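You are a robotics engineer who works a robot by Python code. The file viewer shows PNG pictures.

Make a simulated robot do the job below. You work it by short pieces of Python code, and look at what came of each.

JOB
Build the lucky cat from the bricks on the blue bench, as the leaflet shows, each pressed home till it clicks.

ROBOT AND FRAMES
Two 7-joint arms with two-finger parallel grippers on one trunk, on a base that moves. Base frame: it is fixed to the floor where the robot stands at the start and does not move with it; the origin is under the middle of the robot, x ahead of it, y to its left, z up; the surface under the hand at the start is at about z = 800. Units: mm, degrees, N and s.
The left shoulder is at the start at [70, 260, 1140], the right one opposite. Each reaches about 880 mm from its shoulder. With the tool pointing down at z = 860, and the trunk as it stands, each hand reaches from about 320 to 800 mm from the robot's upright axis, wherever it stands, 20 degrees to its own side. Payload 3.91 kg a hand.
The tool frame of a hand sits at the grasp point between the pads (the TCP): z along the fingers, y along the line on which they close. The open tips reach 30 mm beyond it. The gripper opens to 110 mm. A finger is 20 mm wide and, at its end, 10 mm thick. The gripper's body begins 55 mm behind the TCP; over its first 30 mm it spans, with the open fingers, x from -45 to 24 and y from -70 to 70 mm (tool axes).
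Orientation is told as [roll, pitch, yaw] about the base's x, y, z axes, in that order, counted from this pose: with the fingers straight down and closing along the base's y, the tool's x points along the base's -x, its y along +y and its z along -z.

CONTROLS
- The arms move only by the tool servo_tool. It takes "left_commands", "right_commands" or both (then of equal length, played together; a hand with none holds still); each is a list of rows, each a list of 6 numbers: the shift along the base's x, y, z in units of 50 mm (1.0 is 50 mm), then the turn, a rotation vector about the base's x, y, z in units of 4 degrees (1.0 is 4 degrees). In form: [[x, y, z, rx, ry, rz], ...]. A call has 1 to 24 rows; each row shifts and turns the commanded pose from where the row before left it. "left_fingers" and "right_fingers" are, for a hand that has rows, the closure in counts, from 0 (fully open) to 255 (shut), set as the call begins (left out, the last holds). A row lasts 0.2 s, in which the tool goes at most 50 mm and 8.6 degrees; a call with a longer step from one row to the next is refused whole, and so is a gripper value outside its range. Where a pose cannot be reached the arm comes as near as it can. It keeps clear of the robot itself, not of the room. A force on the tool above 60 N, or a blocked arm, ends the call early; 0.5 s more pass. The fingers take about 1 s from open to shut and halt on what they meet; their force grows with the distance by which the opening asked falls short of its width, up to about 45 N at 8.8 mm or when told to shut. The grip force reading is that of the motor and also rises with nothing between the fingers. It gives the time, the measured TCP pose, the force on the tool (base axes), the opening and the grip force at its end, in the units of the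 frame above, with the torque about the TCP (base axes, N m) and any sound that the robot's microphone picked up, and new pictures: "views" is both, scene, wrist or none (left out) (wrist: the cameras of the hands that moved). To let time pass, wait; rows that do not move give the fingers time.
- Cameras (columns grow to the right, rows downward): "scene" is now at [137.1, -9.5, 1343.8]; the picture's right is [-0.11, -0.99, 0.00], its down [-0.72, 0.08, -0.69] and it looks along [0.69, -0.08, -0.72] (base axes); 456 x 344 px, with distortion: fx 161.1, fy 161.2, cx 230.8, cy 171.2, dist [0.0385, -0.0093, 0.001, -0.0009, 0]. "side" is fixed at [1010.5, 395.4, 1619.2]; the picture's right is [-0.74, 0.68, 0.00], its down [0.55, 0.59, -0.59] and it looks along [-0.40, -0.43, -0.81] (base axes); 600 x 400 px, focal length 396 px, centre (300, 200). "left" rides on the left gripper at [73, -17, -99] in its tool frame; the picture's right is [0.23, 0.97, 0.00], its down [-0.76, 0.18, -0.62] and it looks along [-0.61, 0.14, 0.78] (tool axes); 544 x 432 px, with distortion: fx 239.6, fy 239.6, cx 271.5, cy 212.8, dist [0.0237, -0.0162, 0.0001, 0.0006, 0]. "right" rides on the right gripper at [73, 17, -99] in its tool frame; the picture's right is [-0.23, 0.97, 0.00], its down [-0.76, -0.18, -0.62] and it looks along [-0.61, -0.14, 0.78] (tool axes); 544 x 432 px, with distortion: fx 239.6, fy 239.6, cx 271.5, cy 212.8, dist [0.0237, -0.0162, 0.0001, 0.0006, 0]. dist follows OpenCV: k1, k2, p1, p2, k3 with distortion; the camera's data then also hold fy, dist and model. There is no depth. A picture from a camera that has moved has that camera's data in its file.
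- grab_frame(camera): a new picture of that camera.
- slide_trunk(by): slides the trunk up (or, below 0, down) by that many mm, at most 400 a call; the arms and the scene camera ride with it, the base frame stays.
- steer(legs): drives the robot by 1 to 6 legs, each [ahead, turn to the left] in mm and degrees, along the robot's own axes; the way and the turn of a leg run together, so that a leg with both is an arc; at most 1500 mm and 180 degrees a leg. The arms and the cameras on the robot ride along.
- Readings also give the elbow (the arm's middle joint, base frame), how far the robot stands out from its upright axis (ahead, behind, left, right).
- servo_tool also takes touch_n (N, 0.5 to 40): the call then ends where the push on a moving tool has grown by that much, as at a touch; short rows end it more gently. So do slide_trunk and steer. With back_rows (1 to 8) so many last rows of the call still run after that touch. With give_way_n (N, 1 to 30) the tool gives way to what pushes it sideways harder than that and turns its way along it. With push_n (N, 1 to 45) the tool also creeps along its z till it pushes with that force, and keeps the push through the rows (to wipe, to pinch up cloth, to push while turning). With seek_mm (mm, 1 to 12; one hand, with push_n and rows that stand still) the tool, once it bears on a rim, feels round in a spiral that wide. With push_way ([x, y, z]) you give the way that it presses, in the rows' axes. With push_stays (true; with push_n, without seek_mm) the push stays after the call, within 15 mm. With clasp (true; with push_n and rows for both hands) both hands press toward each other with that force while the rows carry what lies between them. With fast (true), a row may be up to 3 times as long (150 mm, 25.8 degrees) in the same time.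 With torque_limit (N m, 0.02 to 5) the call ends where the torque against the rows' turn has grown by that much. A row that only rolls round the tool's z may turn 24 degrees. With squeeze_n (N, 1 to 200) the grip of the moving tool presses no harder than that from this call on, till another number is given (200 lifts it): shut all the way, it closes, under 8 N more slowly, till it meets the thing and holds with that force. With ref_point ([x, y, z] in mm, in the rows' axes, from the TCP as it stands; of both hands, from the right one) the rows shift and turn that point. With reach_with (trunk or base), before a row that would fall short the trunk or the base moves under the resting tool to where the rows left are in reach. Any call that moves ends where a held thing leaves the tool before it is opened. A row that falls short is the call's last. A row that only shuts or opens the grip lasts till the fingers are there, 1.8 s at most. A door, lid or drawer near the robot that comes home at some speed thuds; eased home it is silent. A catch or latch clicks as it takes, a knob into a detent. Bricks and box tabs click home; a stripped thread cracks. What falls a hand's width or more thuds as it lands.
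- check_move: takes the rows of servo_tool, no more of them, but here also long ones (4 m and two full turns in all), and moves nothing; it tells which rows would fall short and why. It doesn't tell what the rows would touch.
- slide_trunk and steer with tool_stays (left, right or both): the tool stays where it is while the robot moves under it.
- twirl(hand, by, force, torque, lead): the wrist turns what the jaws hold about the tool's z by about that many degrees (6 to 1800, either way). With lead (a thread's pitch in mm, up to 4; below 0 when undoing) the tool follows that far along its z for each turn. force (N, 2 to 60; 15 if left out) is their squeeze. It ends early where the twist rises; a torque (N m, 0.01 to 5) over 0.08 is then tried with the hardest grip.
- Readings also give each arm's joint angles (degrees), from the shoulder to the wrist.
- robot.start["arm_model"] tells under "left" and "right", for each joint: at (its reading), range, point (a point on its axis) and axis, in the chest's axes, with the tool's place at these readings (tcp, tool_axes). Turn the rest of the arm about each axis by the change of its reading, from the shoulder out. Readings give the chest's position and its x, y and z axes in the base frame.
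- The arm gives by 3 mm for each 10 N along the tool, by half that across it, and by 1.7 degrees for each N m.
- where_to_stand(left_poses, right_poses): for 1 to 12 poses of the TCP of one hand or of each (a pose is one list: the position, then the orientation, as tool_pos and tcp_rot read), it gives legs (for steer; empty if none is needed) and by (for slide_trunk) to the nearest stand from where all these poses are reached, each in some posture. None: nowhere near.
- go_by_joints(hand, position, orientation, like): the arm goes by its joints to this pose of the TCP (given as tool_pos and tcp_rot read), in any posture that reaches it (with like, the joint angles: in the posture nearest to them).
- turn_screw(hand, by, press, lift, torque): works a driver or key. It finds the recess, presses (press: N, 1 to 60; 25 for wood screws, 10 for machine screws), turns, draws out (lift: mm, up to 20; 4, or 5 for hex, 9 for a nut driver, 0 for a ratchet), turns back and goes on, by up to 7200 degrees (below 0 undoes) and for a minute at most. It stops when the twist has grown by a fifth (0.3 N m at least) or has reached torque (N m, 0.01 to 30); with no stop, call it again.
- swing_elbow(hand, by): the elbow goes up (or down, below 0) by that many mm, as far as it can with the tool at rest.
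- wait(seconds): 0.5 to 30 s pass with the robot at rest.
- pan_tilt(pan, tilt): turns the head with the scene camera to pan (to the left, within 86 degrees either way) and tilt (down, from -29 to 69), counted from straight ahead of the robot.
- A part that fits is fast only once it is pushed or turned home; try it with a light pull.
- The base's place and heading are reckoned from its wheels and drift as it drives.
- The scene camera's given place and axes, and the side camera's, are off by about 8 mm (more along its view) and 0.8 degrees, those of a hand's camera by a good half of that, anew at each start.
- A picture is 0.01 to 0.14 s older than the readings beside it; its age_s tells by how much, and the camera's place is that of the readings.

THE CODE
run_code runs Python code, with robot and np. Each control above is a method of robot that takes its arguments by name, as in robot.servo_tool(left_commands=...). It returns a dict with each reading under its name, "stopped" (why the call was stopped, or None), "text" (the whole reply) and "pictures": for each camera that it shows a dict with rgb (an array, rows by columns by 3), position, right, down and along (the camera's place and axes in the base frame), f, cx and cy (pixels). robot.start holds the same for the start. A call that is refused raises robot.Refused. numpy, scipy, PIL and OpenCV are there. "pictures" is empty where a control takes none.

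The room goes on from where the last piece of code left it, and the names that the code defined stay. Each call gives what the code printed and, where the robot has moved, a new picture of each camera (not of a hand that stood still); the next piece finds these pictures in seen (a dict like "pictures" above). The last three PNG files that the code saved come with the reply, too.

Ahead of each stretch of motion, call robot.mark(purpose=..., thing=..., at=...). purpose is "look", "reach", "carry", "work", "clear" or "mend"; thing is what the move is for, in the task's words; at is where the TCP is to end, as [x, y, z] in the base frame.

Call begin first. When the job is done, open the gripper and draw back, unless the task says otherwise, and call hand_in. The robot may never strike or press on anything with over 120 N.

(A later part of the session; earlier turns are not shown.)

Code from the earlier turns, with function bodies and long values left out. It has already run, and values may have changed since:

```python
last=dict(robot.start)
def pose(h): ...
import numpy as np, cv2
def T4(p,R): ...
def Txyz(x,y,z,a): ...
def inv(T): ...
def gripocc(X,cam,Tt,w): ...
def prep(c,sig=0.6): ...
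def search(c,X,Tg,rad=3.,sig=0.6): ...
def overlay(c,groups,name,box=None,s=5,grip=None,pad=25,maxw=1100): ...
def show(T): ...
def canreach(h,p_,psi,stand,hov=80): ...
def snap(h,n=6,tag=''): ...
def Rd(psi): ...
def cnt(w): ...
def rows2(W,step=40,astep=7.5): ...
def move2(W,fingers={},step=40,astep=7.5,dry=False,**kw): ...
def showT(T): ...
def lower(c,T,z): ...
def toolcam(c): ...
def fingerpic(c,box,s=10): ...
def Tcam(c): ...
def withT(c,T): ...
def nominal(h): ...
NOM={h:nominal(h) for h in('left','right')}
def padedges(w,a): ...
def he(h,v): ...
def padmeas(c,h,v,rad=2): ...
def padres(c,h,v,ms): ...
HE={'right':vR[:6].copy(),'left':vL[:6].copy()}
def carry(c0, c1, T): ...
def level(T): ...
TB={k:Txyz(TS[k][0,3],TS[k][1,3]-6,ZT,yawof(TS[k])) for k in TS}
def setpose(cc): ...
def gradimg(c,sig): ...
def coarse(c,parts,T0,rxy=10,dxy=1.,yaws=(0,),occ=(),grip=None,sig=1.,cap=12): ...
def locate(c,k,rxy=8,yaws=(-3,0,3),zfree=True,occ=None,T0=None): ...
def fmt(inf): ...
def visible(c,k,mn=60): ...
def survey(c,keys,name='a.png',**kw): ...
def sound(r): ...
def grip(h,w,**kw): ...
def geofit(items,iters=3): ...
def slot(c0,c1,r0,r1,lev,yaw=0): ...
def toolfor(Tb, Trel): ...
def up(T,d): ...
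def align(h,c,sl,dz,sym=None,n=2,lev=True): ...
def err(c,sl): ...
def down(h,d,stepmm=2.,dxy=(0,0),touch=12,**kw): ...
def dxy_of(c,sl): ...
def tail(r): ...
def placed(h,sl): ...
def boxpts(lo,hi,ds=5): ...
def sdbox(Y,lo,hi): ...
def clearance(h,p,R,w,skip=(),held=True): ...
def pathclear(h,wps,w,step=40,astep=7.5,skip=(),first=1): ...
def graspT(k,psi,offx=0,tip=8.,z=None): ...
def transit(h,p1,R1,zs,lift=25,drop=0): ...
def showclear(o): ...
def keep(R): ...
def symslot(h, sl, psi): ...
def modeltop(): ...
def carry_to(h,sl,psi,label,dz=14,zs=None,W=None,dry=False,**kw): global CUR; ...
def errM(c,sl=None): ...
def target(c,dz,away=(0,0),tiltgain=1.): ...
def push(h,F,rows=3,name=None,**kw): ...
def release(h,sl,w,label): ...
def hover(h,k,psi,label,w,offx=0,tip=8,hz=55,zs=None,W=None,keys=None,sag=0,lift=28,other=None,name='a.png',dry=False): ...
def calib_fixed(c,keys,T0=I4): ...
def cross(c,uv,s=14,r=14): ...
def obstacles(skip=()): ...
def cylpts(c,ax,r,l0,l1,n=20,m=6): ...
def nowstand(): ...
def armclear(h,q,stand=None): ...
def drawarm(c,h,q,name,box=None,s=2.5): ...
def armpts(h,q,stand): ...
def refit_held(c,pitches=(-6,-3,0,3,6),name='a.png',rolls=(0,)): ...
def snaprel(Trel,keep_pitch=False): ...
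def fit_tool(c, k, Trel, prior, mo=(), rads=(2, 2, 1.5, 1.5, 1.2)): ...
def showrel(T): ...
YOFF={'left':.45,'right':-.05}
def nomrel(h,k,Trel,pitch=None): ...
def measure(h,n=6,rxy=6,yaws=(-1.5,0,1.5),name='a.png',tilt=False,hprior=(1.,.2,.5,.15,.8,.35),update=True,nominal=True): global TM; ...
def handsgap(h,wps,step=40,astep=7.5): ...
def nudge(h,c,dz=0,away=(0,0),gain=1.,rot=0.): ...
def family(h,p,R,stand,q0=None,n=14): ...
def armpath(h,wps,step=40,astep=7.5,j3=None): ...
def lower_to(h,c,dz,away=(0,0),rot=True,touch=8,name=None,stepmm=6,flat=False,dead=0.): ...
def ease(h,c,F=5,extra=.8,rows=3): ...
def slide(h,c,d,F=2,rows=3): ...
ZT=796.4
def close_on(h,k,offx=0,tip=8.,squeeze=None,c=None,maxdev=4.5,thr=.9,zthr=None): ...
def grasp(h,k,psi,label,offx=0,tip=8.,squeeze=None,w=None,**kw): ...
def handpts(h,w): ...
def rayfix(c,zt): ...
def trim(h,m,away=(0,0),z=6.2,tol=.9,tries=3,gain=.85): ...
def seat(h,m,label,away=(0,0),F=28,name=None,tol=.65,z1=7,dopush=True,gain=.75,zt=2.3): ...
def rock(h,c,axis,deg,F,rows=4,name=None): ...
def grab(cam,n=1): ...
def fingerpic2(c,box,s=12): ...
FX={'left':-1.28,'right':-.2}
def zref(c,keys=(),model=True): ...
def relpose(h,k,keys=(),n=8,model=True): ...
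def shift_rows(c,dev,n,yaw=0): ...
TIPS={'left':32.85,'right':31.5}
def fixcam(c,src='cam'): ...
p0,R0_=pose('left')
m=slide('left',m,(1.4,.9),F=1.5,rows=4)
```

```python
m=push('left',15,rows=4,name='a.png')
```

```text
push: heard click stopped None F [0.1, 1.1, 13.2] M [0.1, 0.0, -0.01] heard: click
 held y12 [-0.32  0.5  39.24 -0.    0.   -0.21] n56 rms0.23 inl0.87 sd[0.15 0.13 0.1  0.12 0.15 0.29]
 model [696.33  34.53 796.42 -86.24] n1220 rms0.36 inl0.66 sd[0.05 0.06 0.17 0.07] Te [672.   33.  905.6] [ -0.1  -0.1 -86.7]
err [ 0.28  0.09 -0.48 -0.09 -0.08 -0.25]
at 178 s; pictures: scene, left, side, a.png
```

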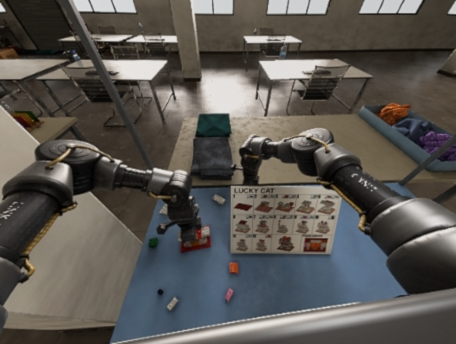

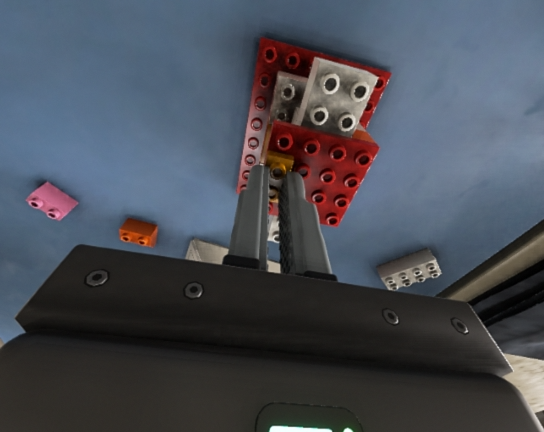

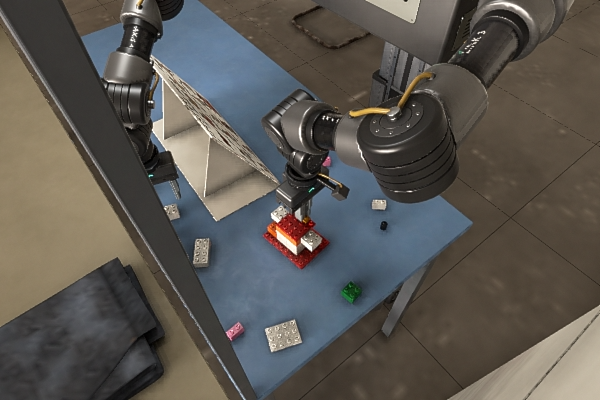

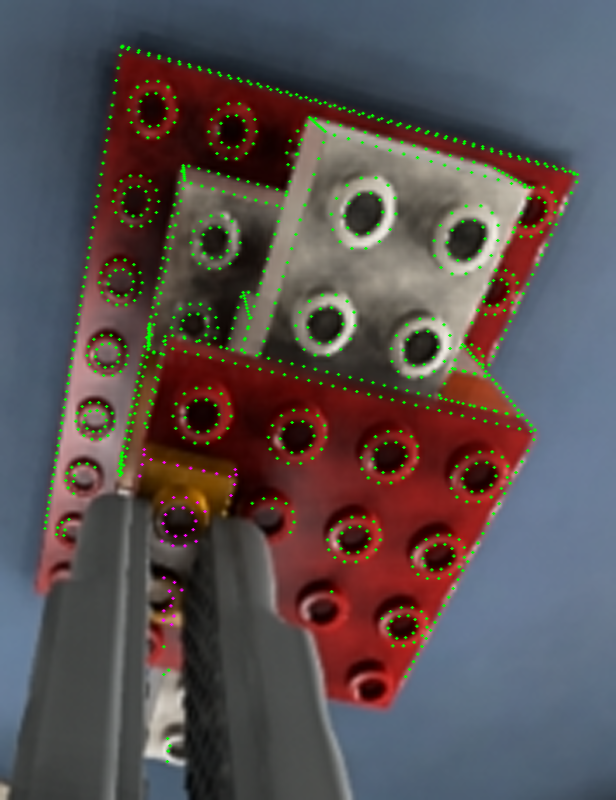

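```python
release('left','BELL',22,'yellow 1x2 plate (step 7)')
pl,Rl=pose('left')
c=hover('left','w12',-135,'white 1x2 brick (step 8)',46,offx=-1,tip=10,hz=48,sag=4,W=[(pl+[0,0,24],Rl),([600,70,925],Rd(-105))],keys=['k1','p1'],name=None)
c=fixcam(snap('right'));setpose(c);keep(survey(c,['w23c'],name=None))
c=grasp('right','w23c',-112,'white 2x3 brick (step 7)',tip=14.5)
p0,R0_=pose('right')
WB=[(p0+[0,0,35],R0_),([889,-150,915],Rd(-106)),([875,-75,930],Rd(-101)),([830,-25,945],Rd(-97)),([730,40,950],Rd(-88))]
carry_to('right','H1',-86.3,'white 2x3 brick (step 7)',dz=20,W=WB,dry=True);print(armpath('right',WB),handsgap('right',WB))
```

```text
released w 21.6 F [0.7, -1.6, 0.7] None
12 22 18 18 17 20 30 40 49 60 66 57 51 46 42 37 35 34
at grasp {'finger': (40.7, 'k1'), 'body': (74.9, 'k1')}
hover off [-2.5  1.8  0.2] elbow [677.5, 229.6, 1196.4]
w12 [477.37 102.7  796.44 -44.73] d [-3.05  0.26  1.53  0.61] n161 rms0.27 inl0.86 sd[0.13 0.39 0.84 0.66]
k1 [516.8  151.82 792.38   0.  ] d [-1.18  2.88 -1.36  0.  ] n86 rms0.34 inl0.65 sd[0.11 0.17 1.16]
w23c [ 881.19 -231.66  797.27  -22.24] d [0.53 0.55 0.43 0.02] n284 rms0.19 inl0.87 sd[0.09 0.23 0.52 0.31]
 open [-1.54 -0.81 44.43 -0.02 -0.02  0.35] n271 rms0.25 inl0.74 sd[0.09 0.23 0.37 0.33] F [0.3, 0.1, -0.7] ztab 797.4
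 shut [ 0.41  0.01 44.22 -0.01 -0.03  0.06] n276 rms0.26 inl0.63 sd[0.21 0.08 0.36 0.12 0.15 0.23] w 46.2 45.3 ztab 797.3 moved True
43 43 35 33 34 42 49 45 39 33 32 39 46 57 66 69 56 44 36 34 30 25 17 10(h:Ms11)
seat {'finger': (0.7, 'Ms11'), 'body': (85.5, 'Ms11')}
12 every row is in reach
('64 65 68 69 66 72 79 88 101 121 132', array([  84.,  -21., -110.,   61.,  -71.,    3.,  -98.])) [363, 343, 321, 299, 266, 229, 189, 153, 120, 90, 77]
at 184 s; pictures: scene, right, left, side
```

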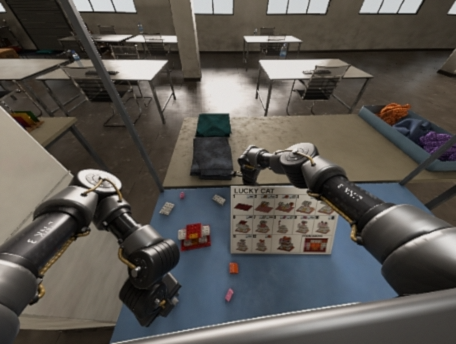

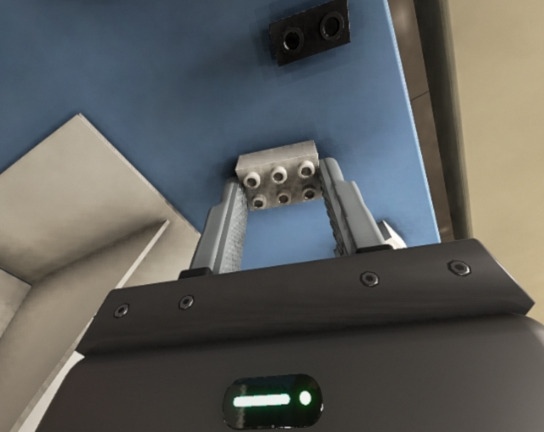

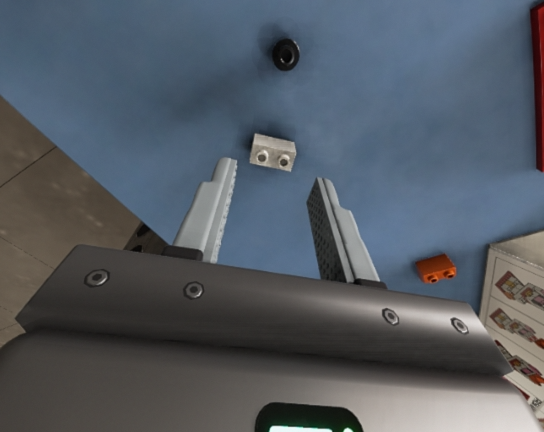

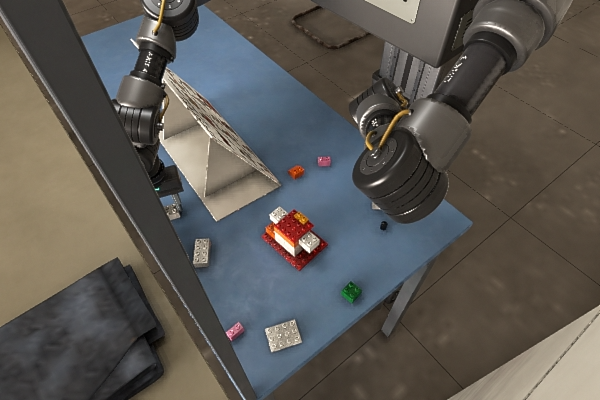

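```python
m=carry_to('right','H1',-86.3,'white 2x3 brick (step 7)',dz=20,W=WB,step=34);print(errM(m))
```

```text
43 43 35 33 34 42 49 45 39 33 32 39 46 57 66 69 56 44 36 34 30 25 17 10(h:Ms11)
seat {'finger': (0.7, 'Ms11'), 'body': (85.5, 'Ms11')}
 held w23c [ 0.31 -0.03 44.2  -0.01  0.02  0.08] n283 rms0.26 inl0.78 sd[0.09 0.08 0.1  0.12 0.14 0.22]
 model [701.61  32.7  797.78 -87.43] n1081 rms0.34 inl0.68 sd[0.08 0.06 0.21 0.07] Te [702.2  49.6 930.8] [  0.5  -0.  -86.4]
err [-6.39  1.2  18.39  0.02 -0.46  0.91]
[-1.2  -6.39 18.39  0.46  0.02  0.91]
at 187 s; pictures: scene, right, side, a.png
```

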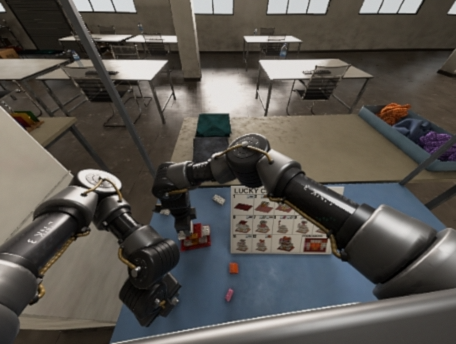

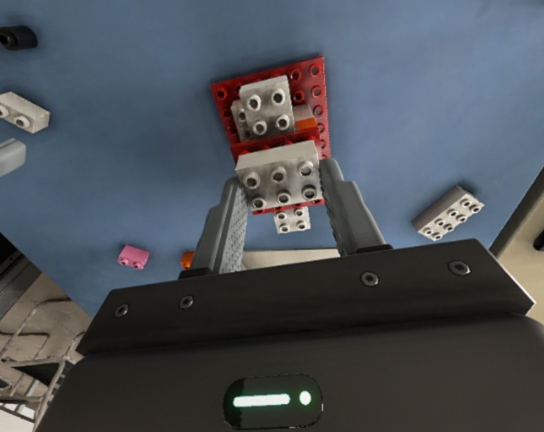

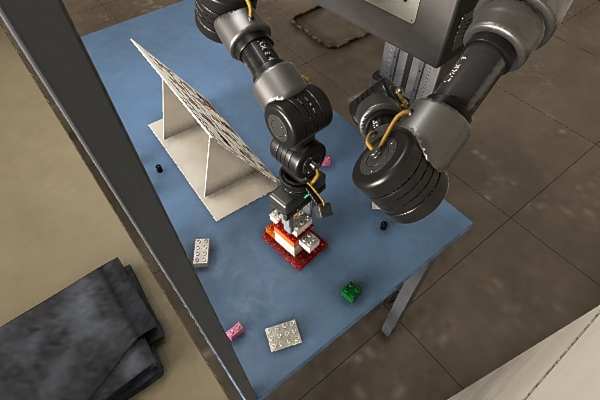

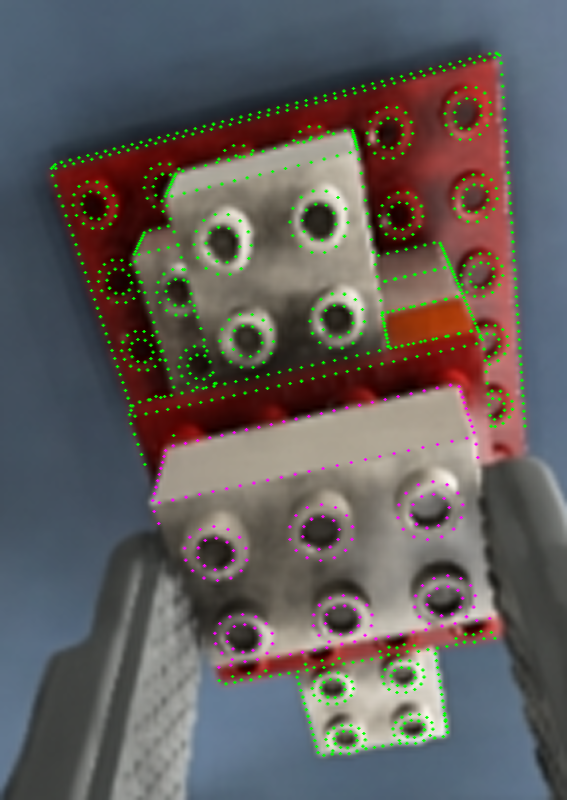

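```python
m=seat('right',m,'white 2x3 brick (step 7)',away=(0,1.0),F=28,z1=8)
```

```text
lower: stopped None F [0.3, 0.2, -0.9] None
 held w23c [ 0.34 -0.06 44.17 -0.    0.02  0.08] n276 rms0.29 inl0.73 sd[0.1  0.09 0.1  0.12 0.14 0.22]
 model [701.24  32.54 797.25 -87.38] n1137 rms0.36 inl0.65 sd[0.07 0.06 0.18 0.07] Te [710.4  48.7 919.6] [ -0.1   0.1 -87.3]
err [-0.09  1.71  7.78 -0.09  0.12 -0.03]
lower: stopped None F [-0.2, 0.1, -0.3] None
 held w23c [ 0.37 -0.05 44.14 -0.01  0.02  0.11] n275 rms0.28 inl0.75 sd[0.1  0.09 0.1  0.12 0.14 0.22]
 model [700.72  32.94 797.79 -87.26] n1145 rms0.37 inl0.64 sd[0.07 0.06 0.18 0.07] Te [708.7  48.5 919. ] [ -0.1   0.1 -87.2]
err [ 0.37  0.51  6.64 -0.14  0.16 -0.09]
lower: stopped None F [1.1, 0.0, 2.7] None
 held w23c [ 0.37 -0.06 44.11 -0.    0.02  0.09] n277 rms0.27 inl0.77 sd[0.09 0.09 0.1  0.12 0.14 0.22]
 model [701.03  33.44 797.34 -87.47] n1112 rms0.35 inl0.67 sd[0.07 0.06 0.18 0.07] Te [708.4  49.3 915.3] [ -0.    0.  -87.2]
err [ 0.03 -0.07  3.41 -0.04  0.06  0.13]
if seated in the lead-in [ 0.04 -0.07  3.4 ]  if on the tops [-0.52  0.02  4.3 ]
push: heard click stopped None F [-0.2, -2.2, 21.3] M [-0.09, 0.05, 0.05] heard: click
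 held w23c [ 0.35 -0.05 44.09  0.    0.01  0.04] n229 rms0.28 inl0.75 sd[0.11 0.09 0.1  0.12 0.14 0.23]
 model [701.14  34.19 795.86 -87.36] n1088 rms0.36 inl0.66 sd[0.07 0.05 0.18 0.06] Te [708.4  50.  910.2] [  0.1   0.1 -87.1]
err [ 0.06  0.04 -0.12  0.1   0.12  0.17]
at 190 s; pictures: scene, right, side
```

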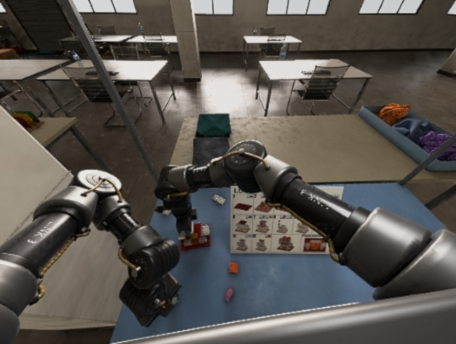

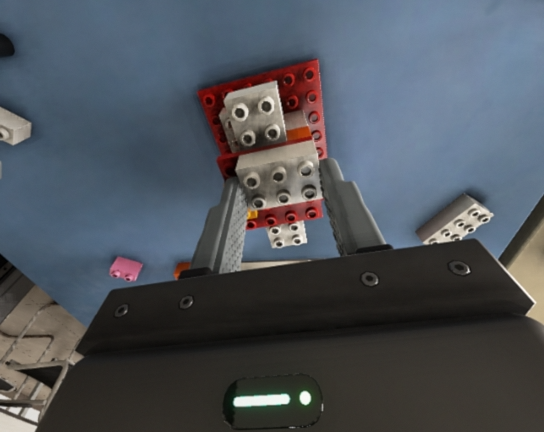

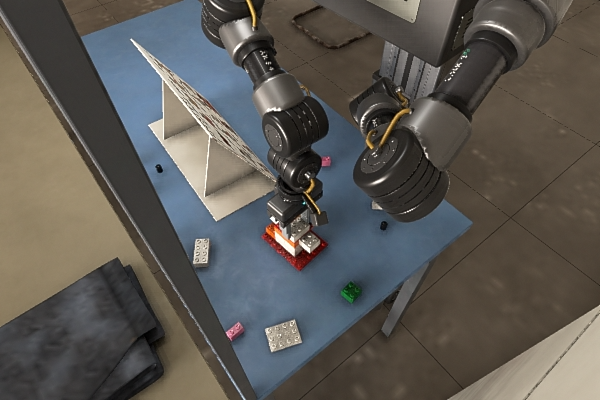

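```python
release('right','H1',60,'white 2x3 brick (step 7)')
TB['w23d']=Txyz(900,-335,ZT,10.5)
pr,Rr=pose('right')
W=[(pr+[0,0,30],Rr),([770,15,945],Rd(-90)),([850,-42,935],Rd(-97)),([890,-125,925],Rd(-100)),([897,-250,905],Rd(-88))]
hover('right','w23d',-79,'',60,W=W,tip=14.5,hz=45,dry=True)
p_,R_t,ps=graspT('w23d',-79,tip=14.5,z=ZT);Wf=W+[(p_+[0,0,45],R_t),(p_,R_t)];move2({'right':Wf},dry=True)
for j3 in(None,-95): print(armpath('right',Wf,j3=j3))
```

```text
released w 60.3 F [-0.1, 0.0, -0.3] None
7(f:M12) 14 16 21 22 26 34 48 59 62 51 40 30 29 37 47 53 57 61 62 63 69 68 54 43 37 36 34
at grasp {'finger': (30.9, 'k2'), 'body': (73.1, 'k2')}
14 every row is in reach
15 every row is in reach
('141 124 104 87 78 70 66 76 79 83 87 91 94 85 69', array([  77.,    9., -133.,   39.,  -49.,   23., -146.]))
('141 124 104 87 78 71 66 71 75 79 84 88 93 76 62', array([  70.,    7., -104.,   21.,  -65.,    7., -172.]))
at 192 s; pictures: scene, right, side
```

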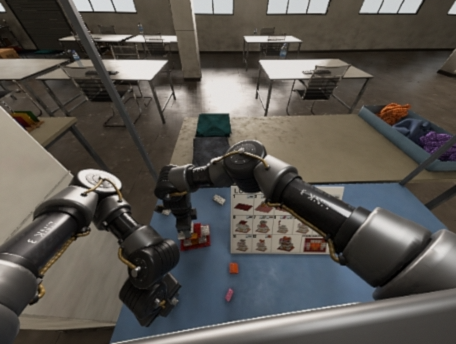

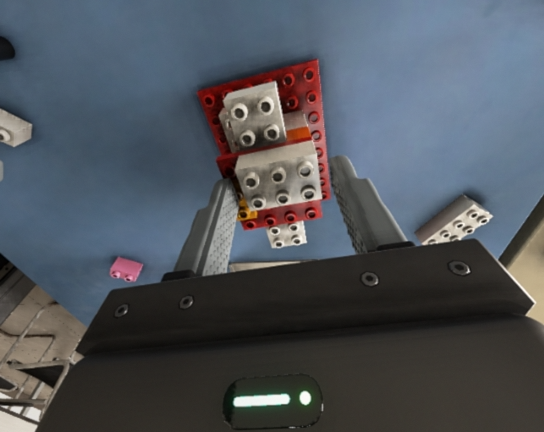

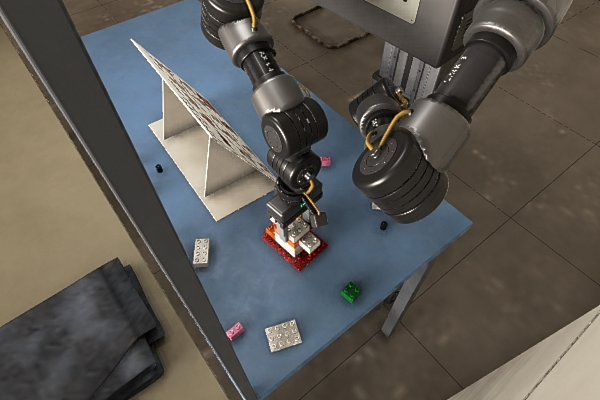

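```python
TB['k2']=Txyz(823,-374,ZT,0);TB['s2']=Txyz(868,-446,ZT,77)
c=hover('right','w23d',-79,'white 2x3 brick (step 7)',60,W=W,tip=14.5,hz=45,sag=8,keys=['k2','s2'],name='b.png');print(armclear('right',last['right_joint angles']),last['right_joint angles'])
assert min(armclear('right',last['right_joint angles']).values())>45
c=grasp('right','w23d',-79,'white 2x3 brick (step 7)',tip=14.8)
p0,R0_=pose('right')
WB=[(p0+[0,0,35],R0_),([897,-250,905],Rd(-88)),([891,-135,925],Rd(-100)),([872,-70,935],Rd(-99)),([825,-22,950],Rd(-95)),([735,12,962],Rd(-88))]
carry_to('right','H2',-87.3,'white 2x3 brick (step 7)',dz=31,W=WB,dry=True);print(armpath('right',WB))
```

```text
7(f:M12) 14 16 21 22 26 34 48 59 62 51 40 30 29 37 47 53 57 61 62 63 69 68 54 43 37 36 34
at grasp {'finger': (30.7, 'k2'), 'body': (73.1, 'k2')}
hover off [-1.9  1.3 -1.7] elbow [698.3, -395.8, 1274.6]
w23d [ 900.96 -333.29  797.45   10.7 ] d [0.96 1.71 1.05 0.2 ] n288 rms0.21 inl0.88 sd[0.09 0.23 0.51 0.3 ]
k2 [ 822.49 -374.49  796.26    0.  ] d [-0.51 -0.49 -0.14  0.  ] n37 rms0.25 inl0.68 sd[0.78 1.07 1.49]
s2 [ 865.92 -450.44  796.22   74.77] d [-2.08 -4.44 -0.18 -2.23] n64 rms0.16 inl0.87 sd[1.33 0.27 1.32 1.29]
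{'j6': 95, 'j5': 97, 'fore': 107, 'elbow': 133, 'upper': 166} [83.5, 12.5, -131.9, 50.8, -50.3, 20.1, -142.1]
 open [ 0.43  0.02 45.11 -0.03  0.03 -0.08] n279 rms0.26 inl0.80 sd[0.09 0.22 0.36 0.29] F [-0.6, -0.1, 0.5] ztab 796.8
 shut [ 0.37  0.01 45.08 -0.01 -0.06  0.01] n287 rms0.25 inl0.82 sd[0.11 0.08 0.14 0.12 0.14 0.21] w 46.3 44.9 ztab 796.6 moved False
43 44 53 64 78 75 64 56 51 52 55 56 49 43 35 32 34 44 54 65 67 53 39 31 25 20 14 8(h:Ms12)
seat {'finger': (1.6, 'Ms11'), 'body': (73.6, 'Ms12')}
14 every row is in reach
('87 94 90 86 82 79 72 73 76 86 90 103 112', array([  86.,  -16., -110.,   69.,  -71.,    3.,  -96.]))
at 197 s; pictures: scene, right, side, b.png
```

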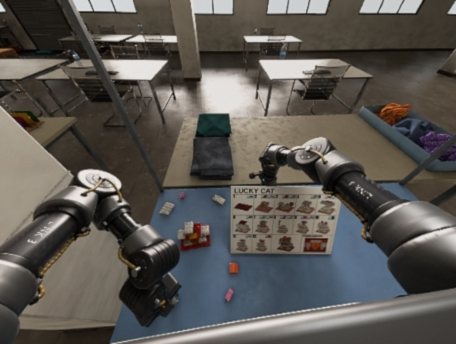

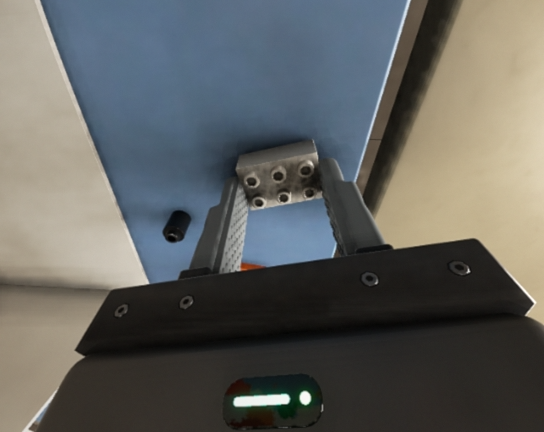

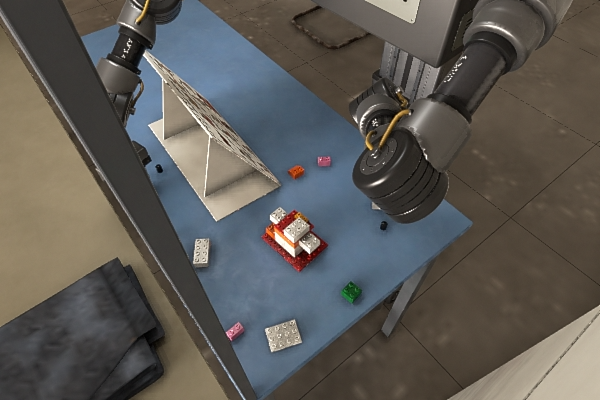

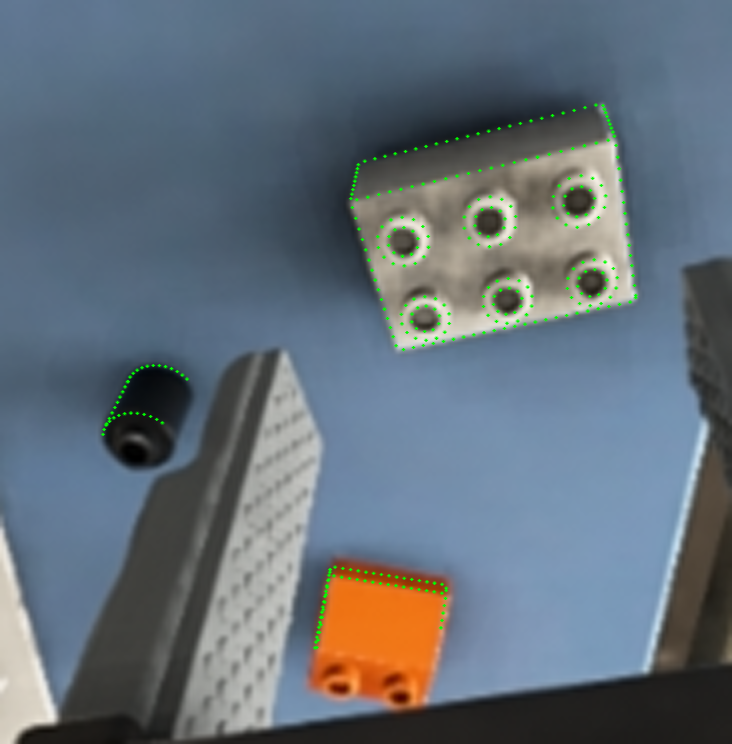

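```python
m=carry_to('right','H2',-87.3,'white 2x3 brick (step 7)',dz=31,W=WB,step=34);print(errM(m))
if m['minf']['inl']>.55 and m['binf']['inl']>.55 and np.abs(errM(m)[:2]).max()<6: m=seat('right',m,'white 2x3 brick (step 7)',away=(1.2,1.0),F=28)
```

```text
43 44 53 64 78 75 64 56 51 52 55 56 49 43 35 32 34 44 54 65 67 53 39 31 25 20 14 8(h:Ms12)
seat {'finger': (1.6, 'Ms11'), 'body': (73.6, 'Ms12')}
 held w23d [ 0.38  0.01 45.08 -0.    0.03  0.01] n283 rms0.23 inl0.76 sd[0.09 0.08 0.1  0.12 0.14 0.22]
 model [703.1   34.65 796.11 -87.61] n1238 rms0.32 inl0.71 sd[0.04 0.05 0.2  0.07] Te [710.   16.4 942.2] [  0.1  -0.2 -87.6]
err [-1.76 -2.28 30.65 -0.17 -0.07 -0.05]
[ 2.28 -1.76 30.65  0.07 -0.17 -0.05]
lower: stopped None F [0.1, 0.2, 0.8] None
 held w23d [ 0.48 -0.04 45.07 -0.01 -0.    0.1 ] n220 rms0.22 inl0.86 sd[0.09 0.1  0.1  0.12 0.14 0.21]
 model [702.27  34.38 795.89 -87.64] n1184 rms0.29 inl0.74 sd[0.04 0.05 0.16 0.06] Te [712.   17.7 918.4] [  0.1  -0.2 -87.7]
err [ 0.66  1.02  7.01  0.1  -0.15 -0.21]
lower: stopped None F [-0.1, 0.0, 1.3] None
 held w23d [ 0.42 -0.06 45.07 -0.01  0.02  0.05] n215 rms0.19 inl0.87 sd[0.09 0.1  0.1  0.12 0.14 0.21]
 model [703.35  35.65 796.29 -87.61] n1195 rms0.30 inl0.73 sd[0.04 0.05 0.16 0.06] Te [712.1  19.9 915.3] [  0.1  -0.3 -87.6]
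err [-0.13  0.07  3.55  0.06 -0.24 -0.03]
if seated in the lead-in [-0.04  0.05  3.4 ]  if on the tops [-0.59  0.15  4.3 ]
push: heard click stopped None F [-0.4, -2.5, 20.6] M [-0.09, -0.02, 0.03] heard: click
 held w23d [ 0.44 -0.04 45.07 -0.   -0.   -0.02] n167 rms0.20 inl0.84 sd[0.12 0.11 0.1  0.12 0.15 0.24]
 model [702.7   35.66 796.39 -87.63] n1184 rms0.30 inl0.72 sd[0.04 0.04 0.15 0.06] Te [711.4  19.8 911.9] [  0.2  -0.1 -87.7]
err [-0.11  0.11  0.04  0.2  -0.13 -0.01]
at 204 s; pictures: scene, right, side, a.png
```

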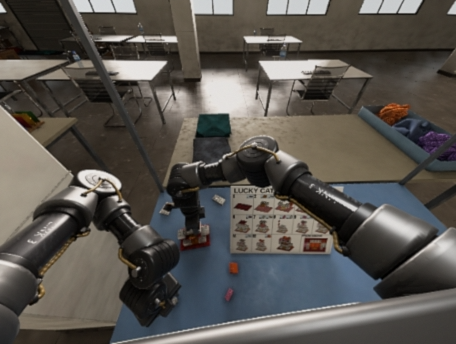

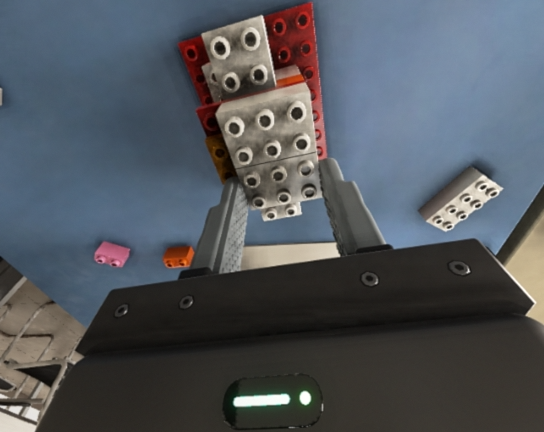

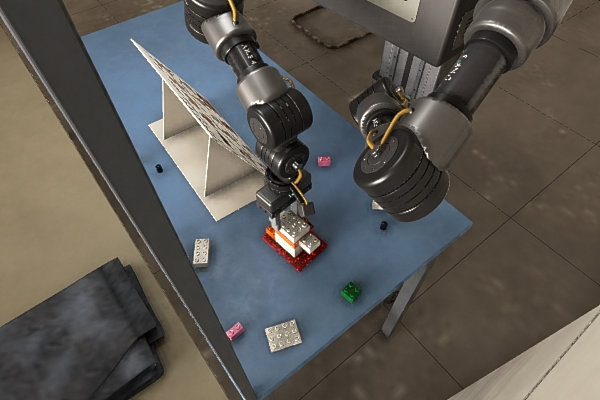

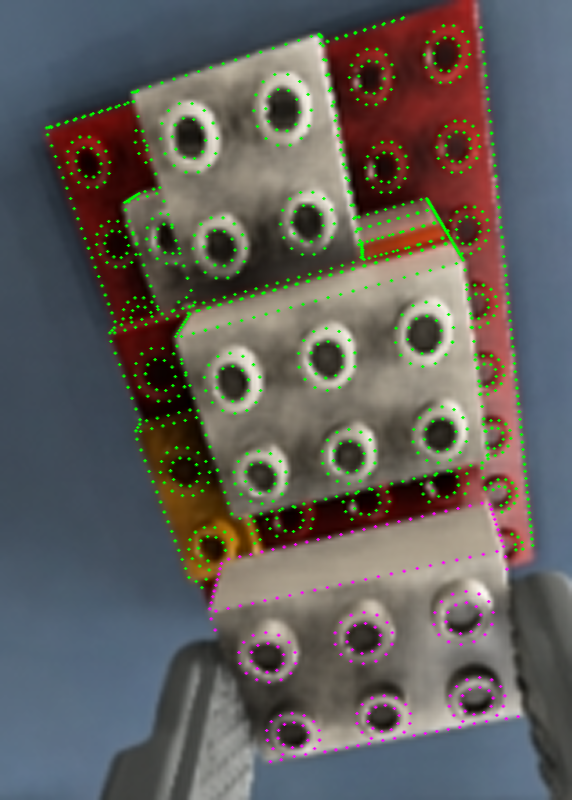

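```python
release('right','H2',60,'white 2x3 brick (step 7)')
pr,Rr=pose('right')
c=hover('right','p1',-128,'pink 1x2 brick (step 8)',60,tip=9,hz=50,sag=8,W=[(pr+[0,0,28],Rr),([640,-20,950],Rd(-98))],keys=['s1'],name=None)
S0=nowstand()
for cz in(1250,1280,1310,1340):
    print(cz,[(k,h,canreach(h,np.r_[TB[k][:2,3],z],ps,(S0[0],S0[1],0,cz),hov=45)) for k,h,ps,z in[('p2','left',-90,836),('p2','left',-180,836),('w24b','left',-129,836),('w24b','left',-39,836),('k1','left',-180,848),('w34','left',-114,829),('w24b','right',-129,836),('s1','right',-95,836)]])
```

```text
released w 60.6 F [0.0, 0.4, -0.7] None
6(f:M13) 13 15 21 23 28 34 46 58 65 66 70 60 52 45 40 38 36
at grasp {'finger': (22.4, 's1'), 'body': (67.7, 's1')}
hover off [ 0.4  0.1 -0.6] elbow [667.1, -222.4, 1209.2]
p1 [479.06 -93.   796.86 -38.16] d [ 0.41  0.61  0.99 -0.32] n146 rms0.28 inl0.80 sd[0.13 0.41 0.9  0.75]
s1 [ 559.07 -120.57  795.93  -93.92] d [ 0.7   0.98 -0.27  0.64] n189 rms0.31 inl0.62 sd[0.29 0.14 0.7  0.4 ]
1250 [('p2', 'left', 'ok'), ('p2', 'left', 'ok'), ('w24b', 'left', 'ok'), ('w24b', 'left', 'ok'), ('k1', 'left', 'X'), ('w34', 'left', 'ok'), ('w24b', 'right', 'ok'), ('s1', 'right', 'ok')]
1280 [('p2', 'left', 'ok'), ('p2', 'left', 'ok'), ('w24b', 'left', 'X'), ('w24b', 'left', 'ok'), ('k1', 'left', 'hov'), ('w34', 'left', 'ok'), ('w24b', 'right', 'ok'), ('s1', 'right', 'ok')]
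1310 [('p2', 'left', 'X'), ('p2', 'left', 'X'), ('w24b', 'left', 'X'), ('w24b', 'left', 'X'), ('k1', 'left', 'hov'), ('w34', 'left', 'ok'), ('w24b', 'right', 'X'), ('s1', 'right', 'ok')]
1340 [('p2', 'left', 'X'), ('p2', 'left', 'X'), ('w24b', 'left', 'X'), ('w24b', 'left', 'X'), ('k1', 'left', 'ok'), ('w34', 'left', 'ok'), ('w24b', 'right', 'X'), ('s1', 'right', 'ok')]
at 208 s; pictures: scene, right, side
```

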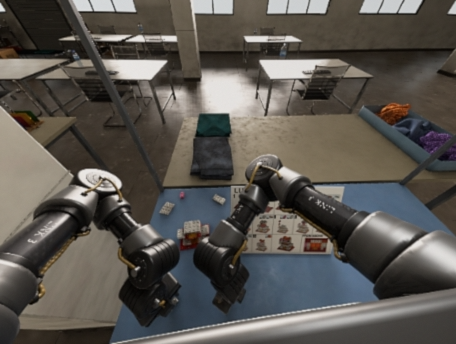

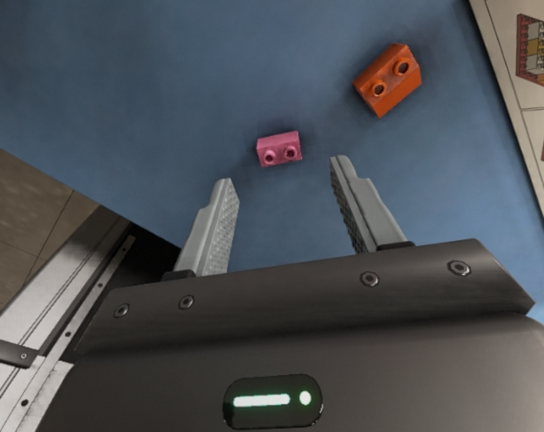

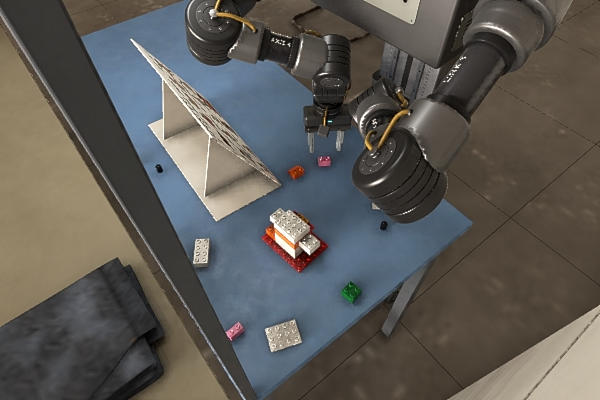

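```python
c=fixcam(snap('left'));setpose(c);keep(survey(c,['w12'],name=None))
c=grasp('left','w12',-135,'white 1x2 brick (step 8)',offx=-.5,tip=10,squeeze=200)
p0,R0_=pose('left')
W=[(p0+[0,0,35],R0_),([560,115,905],Rd(-118)),([670,102,922],Rd(-92))]
print(handsgap('left',W))
m=carry_to('left','PW',-87.6,'white 1x2 brick (step 8)',dz=16,W=W,step=34);print(errM(m))
```

```text
w12 [478.71 102.83 796.87 -45.3 ] d [ 1.34  0.13  0.43 -0.57] n160 rms0.27 inl0.84 sd[0.13 0.38 0.82 0.65]
 open [-0.61  0.16 38.31 -0.29 -0.14 -0.11] n154 rms0.27 inl0.86 sd[0.11 0.33 0.53 0.57] F [-0.6, 0.0, -0.1] ztab 796.7
 shut [-0.24  0.4  40.37 -0.    0.02 -0.23] n117 rms0.26 inl0.69 sd[0.37 0.16 0.63 0.12 0.15 0.27] w 30.1 45.6 ztab 797.9 moved True
[46, 37, 58, 82, 91, 90, 92, 97]
41 42 38 37 37 42 49 60 70 62 49 38 32 24 15 14 13 12(h:Ms8)
seat {'finger': (4.2, 'Ms8'), 'body': (62.5, 'Ms12')}
 held w12 [-0.04  0.39 40.39 -0.    0.01 -0.22] n122 rms0.29 inl0.87 sd[0.12 0.15 0.1  0.12 0.15 0.27]
 model [705.35  36.83 797.47 -87.36] n746 rms0.28 inl0.76 sd[0.12 0.11 0.21 0.12] Te [700.7  89.7 918.8] [  0.3  -0.1 -88.2]
err [-1.55 -3.06 16.98 -0.09 -0.35 -0.59]
[ 3.06 -1.55 16.98  0.35 -0.09 -0.59]
at 213 s; pictures: scene, left, side, a.png
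```

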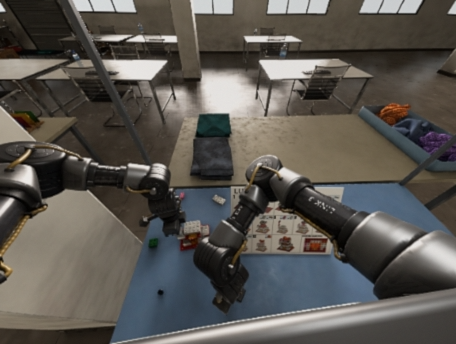

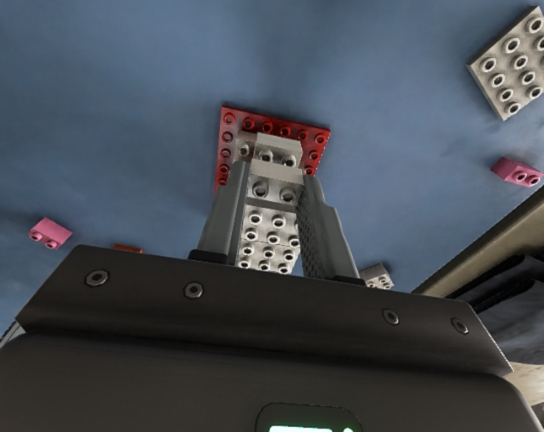

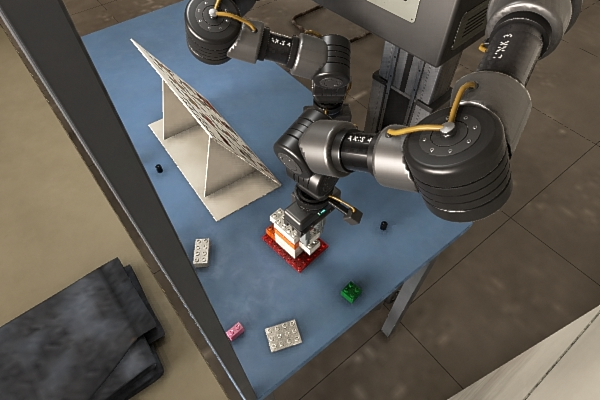

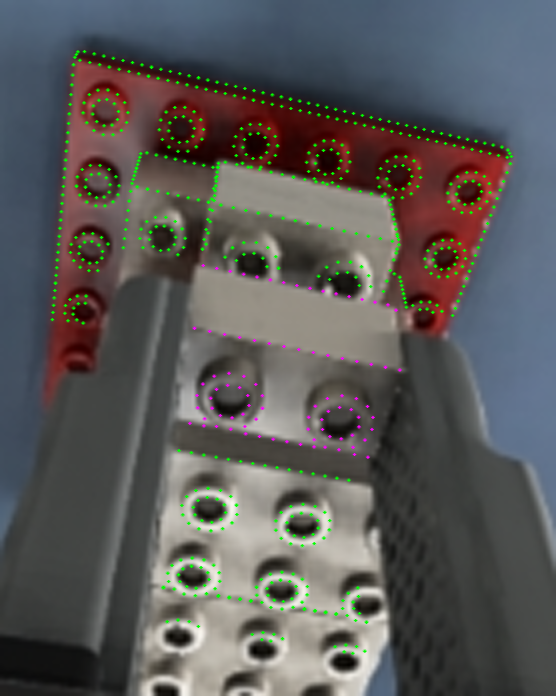

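```python
import inspect
m=measure('left',rxy=3,name='b.png');print(errM(m))
m=seat('left',m,'white 1x2 brick (step 8)',F=14,name='a.png')
```

```text
held w12 [-0.05  0.39 40.4  -0.    0.01 -0.21] n121 rms0.29 inl0.87 sd[0.12 0.15 0.1  0.12 0.15 0.27]
 model [705.35  36.84 797.48 -87.35] n746 rms0.27 inl0.76 sd[0.12 0.11 0.21 0.12] Te [700.7  89.7 918.8] [  0.3  -0.1 -88.2]
[ 3.07 -1.55 16.95  0.35 -0.09 -0.6 ]
lower: stopped None F [0.8, 0.0, 0.4] None
 held w12 [-0.1   0.4  40.41 -0.01 -0.   -0.21] n125 rms0.23 inl0.90 sd[0.11 0.15 0.1  0.12 0.15 0.27]
 model [704.85  37.55 796.61 -87.32] n607 rms0.26 inl0.79 sd[0.13 0.13 0.23 0.13] Te [701.6  92.7 906.3] [ -0.4   0.1 -87.8]
err [ 0.83 -0.6   5.28 -0.44  0.05 -0.22]
lower: stopped None F [-0.6, -0.6, 4.1] None
 held w12 [-0.12  0.4  40.42 -0.01 -0.   -0.21] n125 rms0.24 inl0.91 sd[0.11 0.15 0.1  0.12 0.15 0.27]
 model [704.83  37.53 796.63 -87.37] n611 rms0.25 inl0.82 sd[0.13 0.13 0.23 0.13] Te [701.7  93.  906. ] [ -0.3   0.  -87.8]
err [ 0.51 -0.35  4.91 -0.31  0.03 -0.23]
if seated in the lead-in [ 1.48 -0.12  3.4 ]  if on the tops [ 0.9  -0.26  4.3 ]
HALT before push
at 214 s; pictures: scene, left, side, b.png
```

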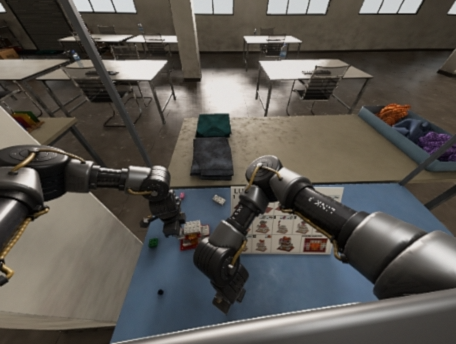

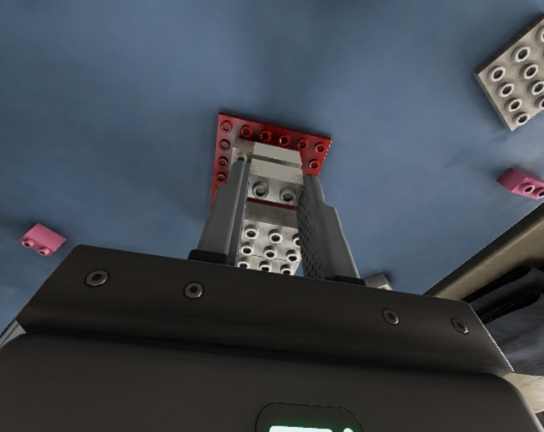

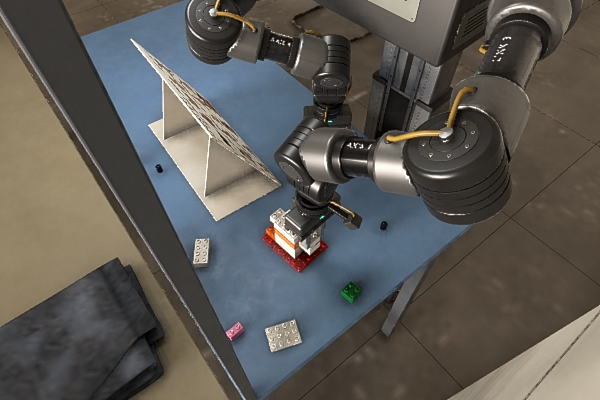

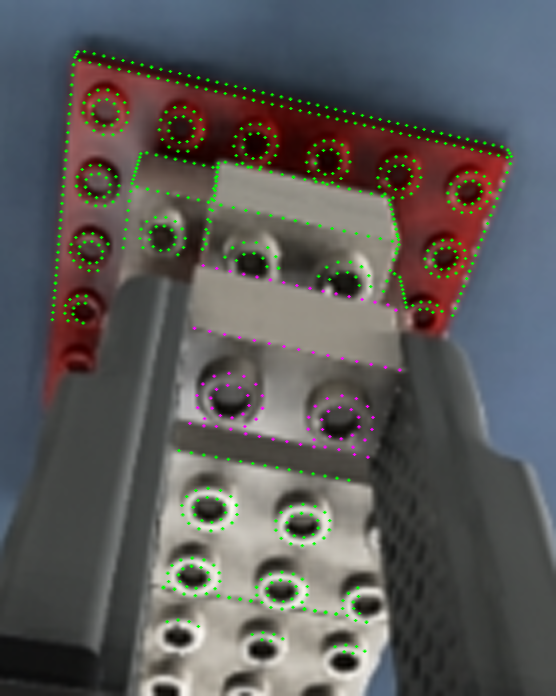

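```python
m=slide('left',m,(-0.85,0.25),F=1.5,rows=4)
print(rayfix(m,3.4),rayfix(m,4.3))
```

```text
slide (-0.85, 0.25) F [-0.6, 0.1, -0.5] None None
 held w12 [-0.14  0.4  40.43 -0.01 -0.   -0.21] n127 rms0.23 inl0.92 sd[0.11 0.14 0.1  0.12 0.15 0.27]
 model [703.57  37.84 796.63 -87.44] n581 rms0.25 inl0.82 sd[0.13 0.14 0.23 0.14] Te [700.9  94.6 905.7] [ -0.4  -0.1 -87.8]
err [-0.59 -0.    4.61 -0.38 -0.07 -0.16]
[0.19 0.18 3.4 ] [-0.39  0.05  4.3 ]
at 215 s; pictures: scene, side
```

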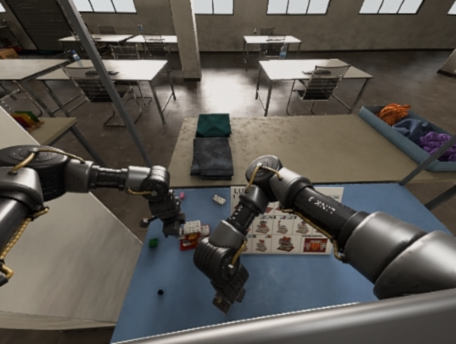

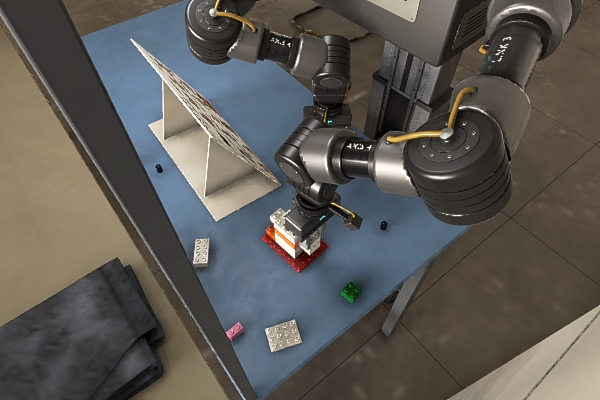

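```python
m=push('left',14,name='a.png')
```

```text
push: heard click stopped None F [-1.5, 1.2, 10.5] M [0.02, 0.01, 0.01] heard: click
 held w12 [-0.04  0.38 40.43 -0.    0.01 -0.23] n96 rms0.27 inl0.90 sd[0.12 0.14 0.1  0.12 0.15 0.27]
 model [705.    36.99 797.33 -87.36] n586 rms0.25 inl0.82 sd[0.13 0.13 0.23 0.13] Te [702.2  93.6 902.5] [ -0.3   0.  -87.8]
err [-0.64  0.    0.74 -0.28  0.03 -0.2 ]
at 216 s; pictures: scene, left, side, a.png
```

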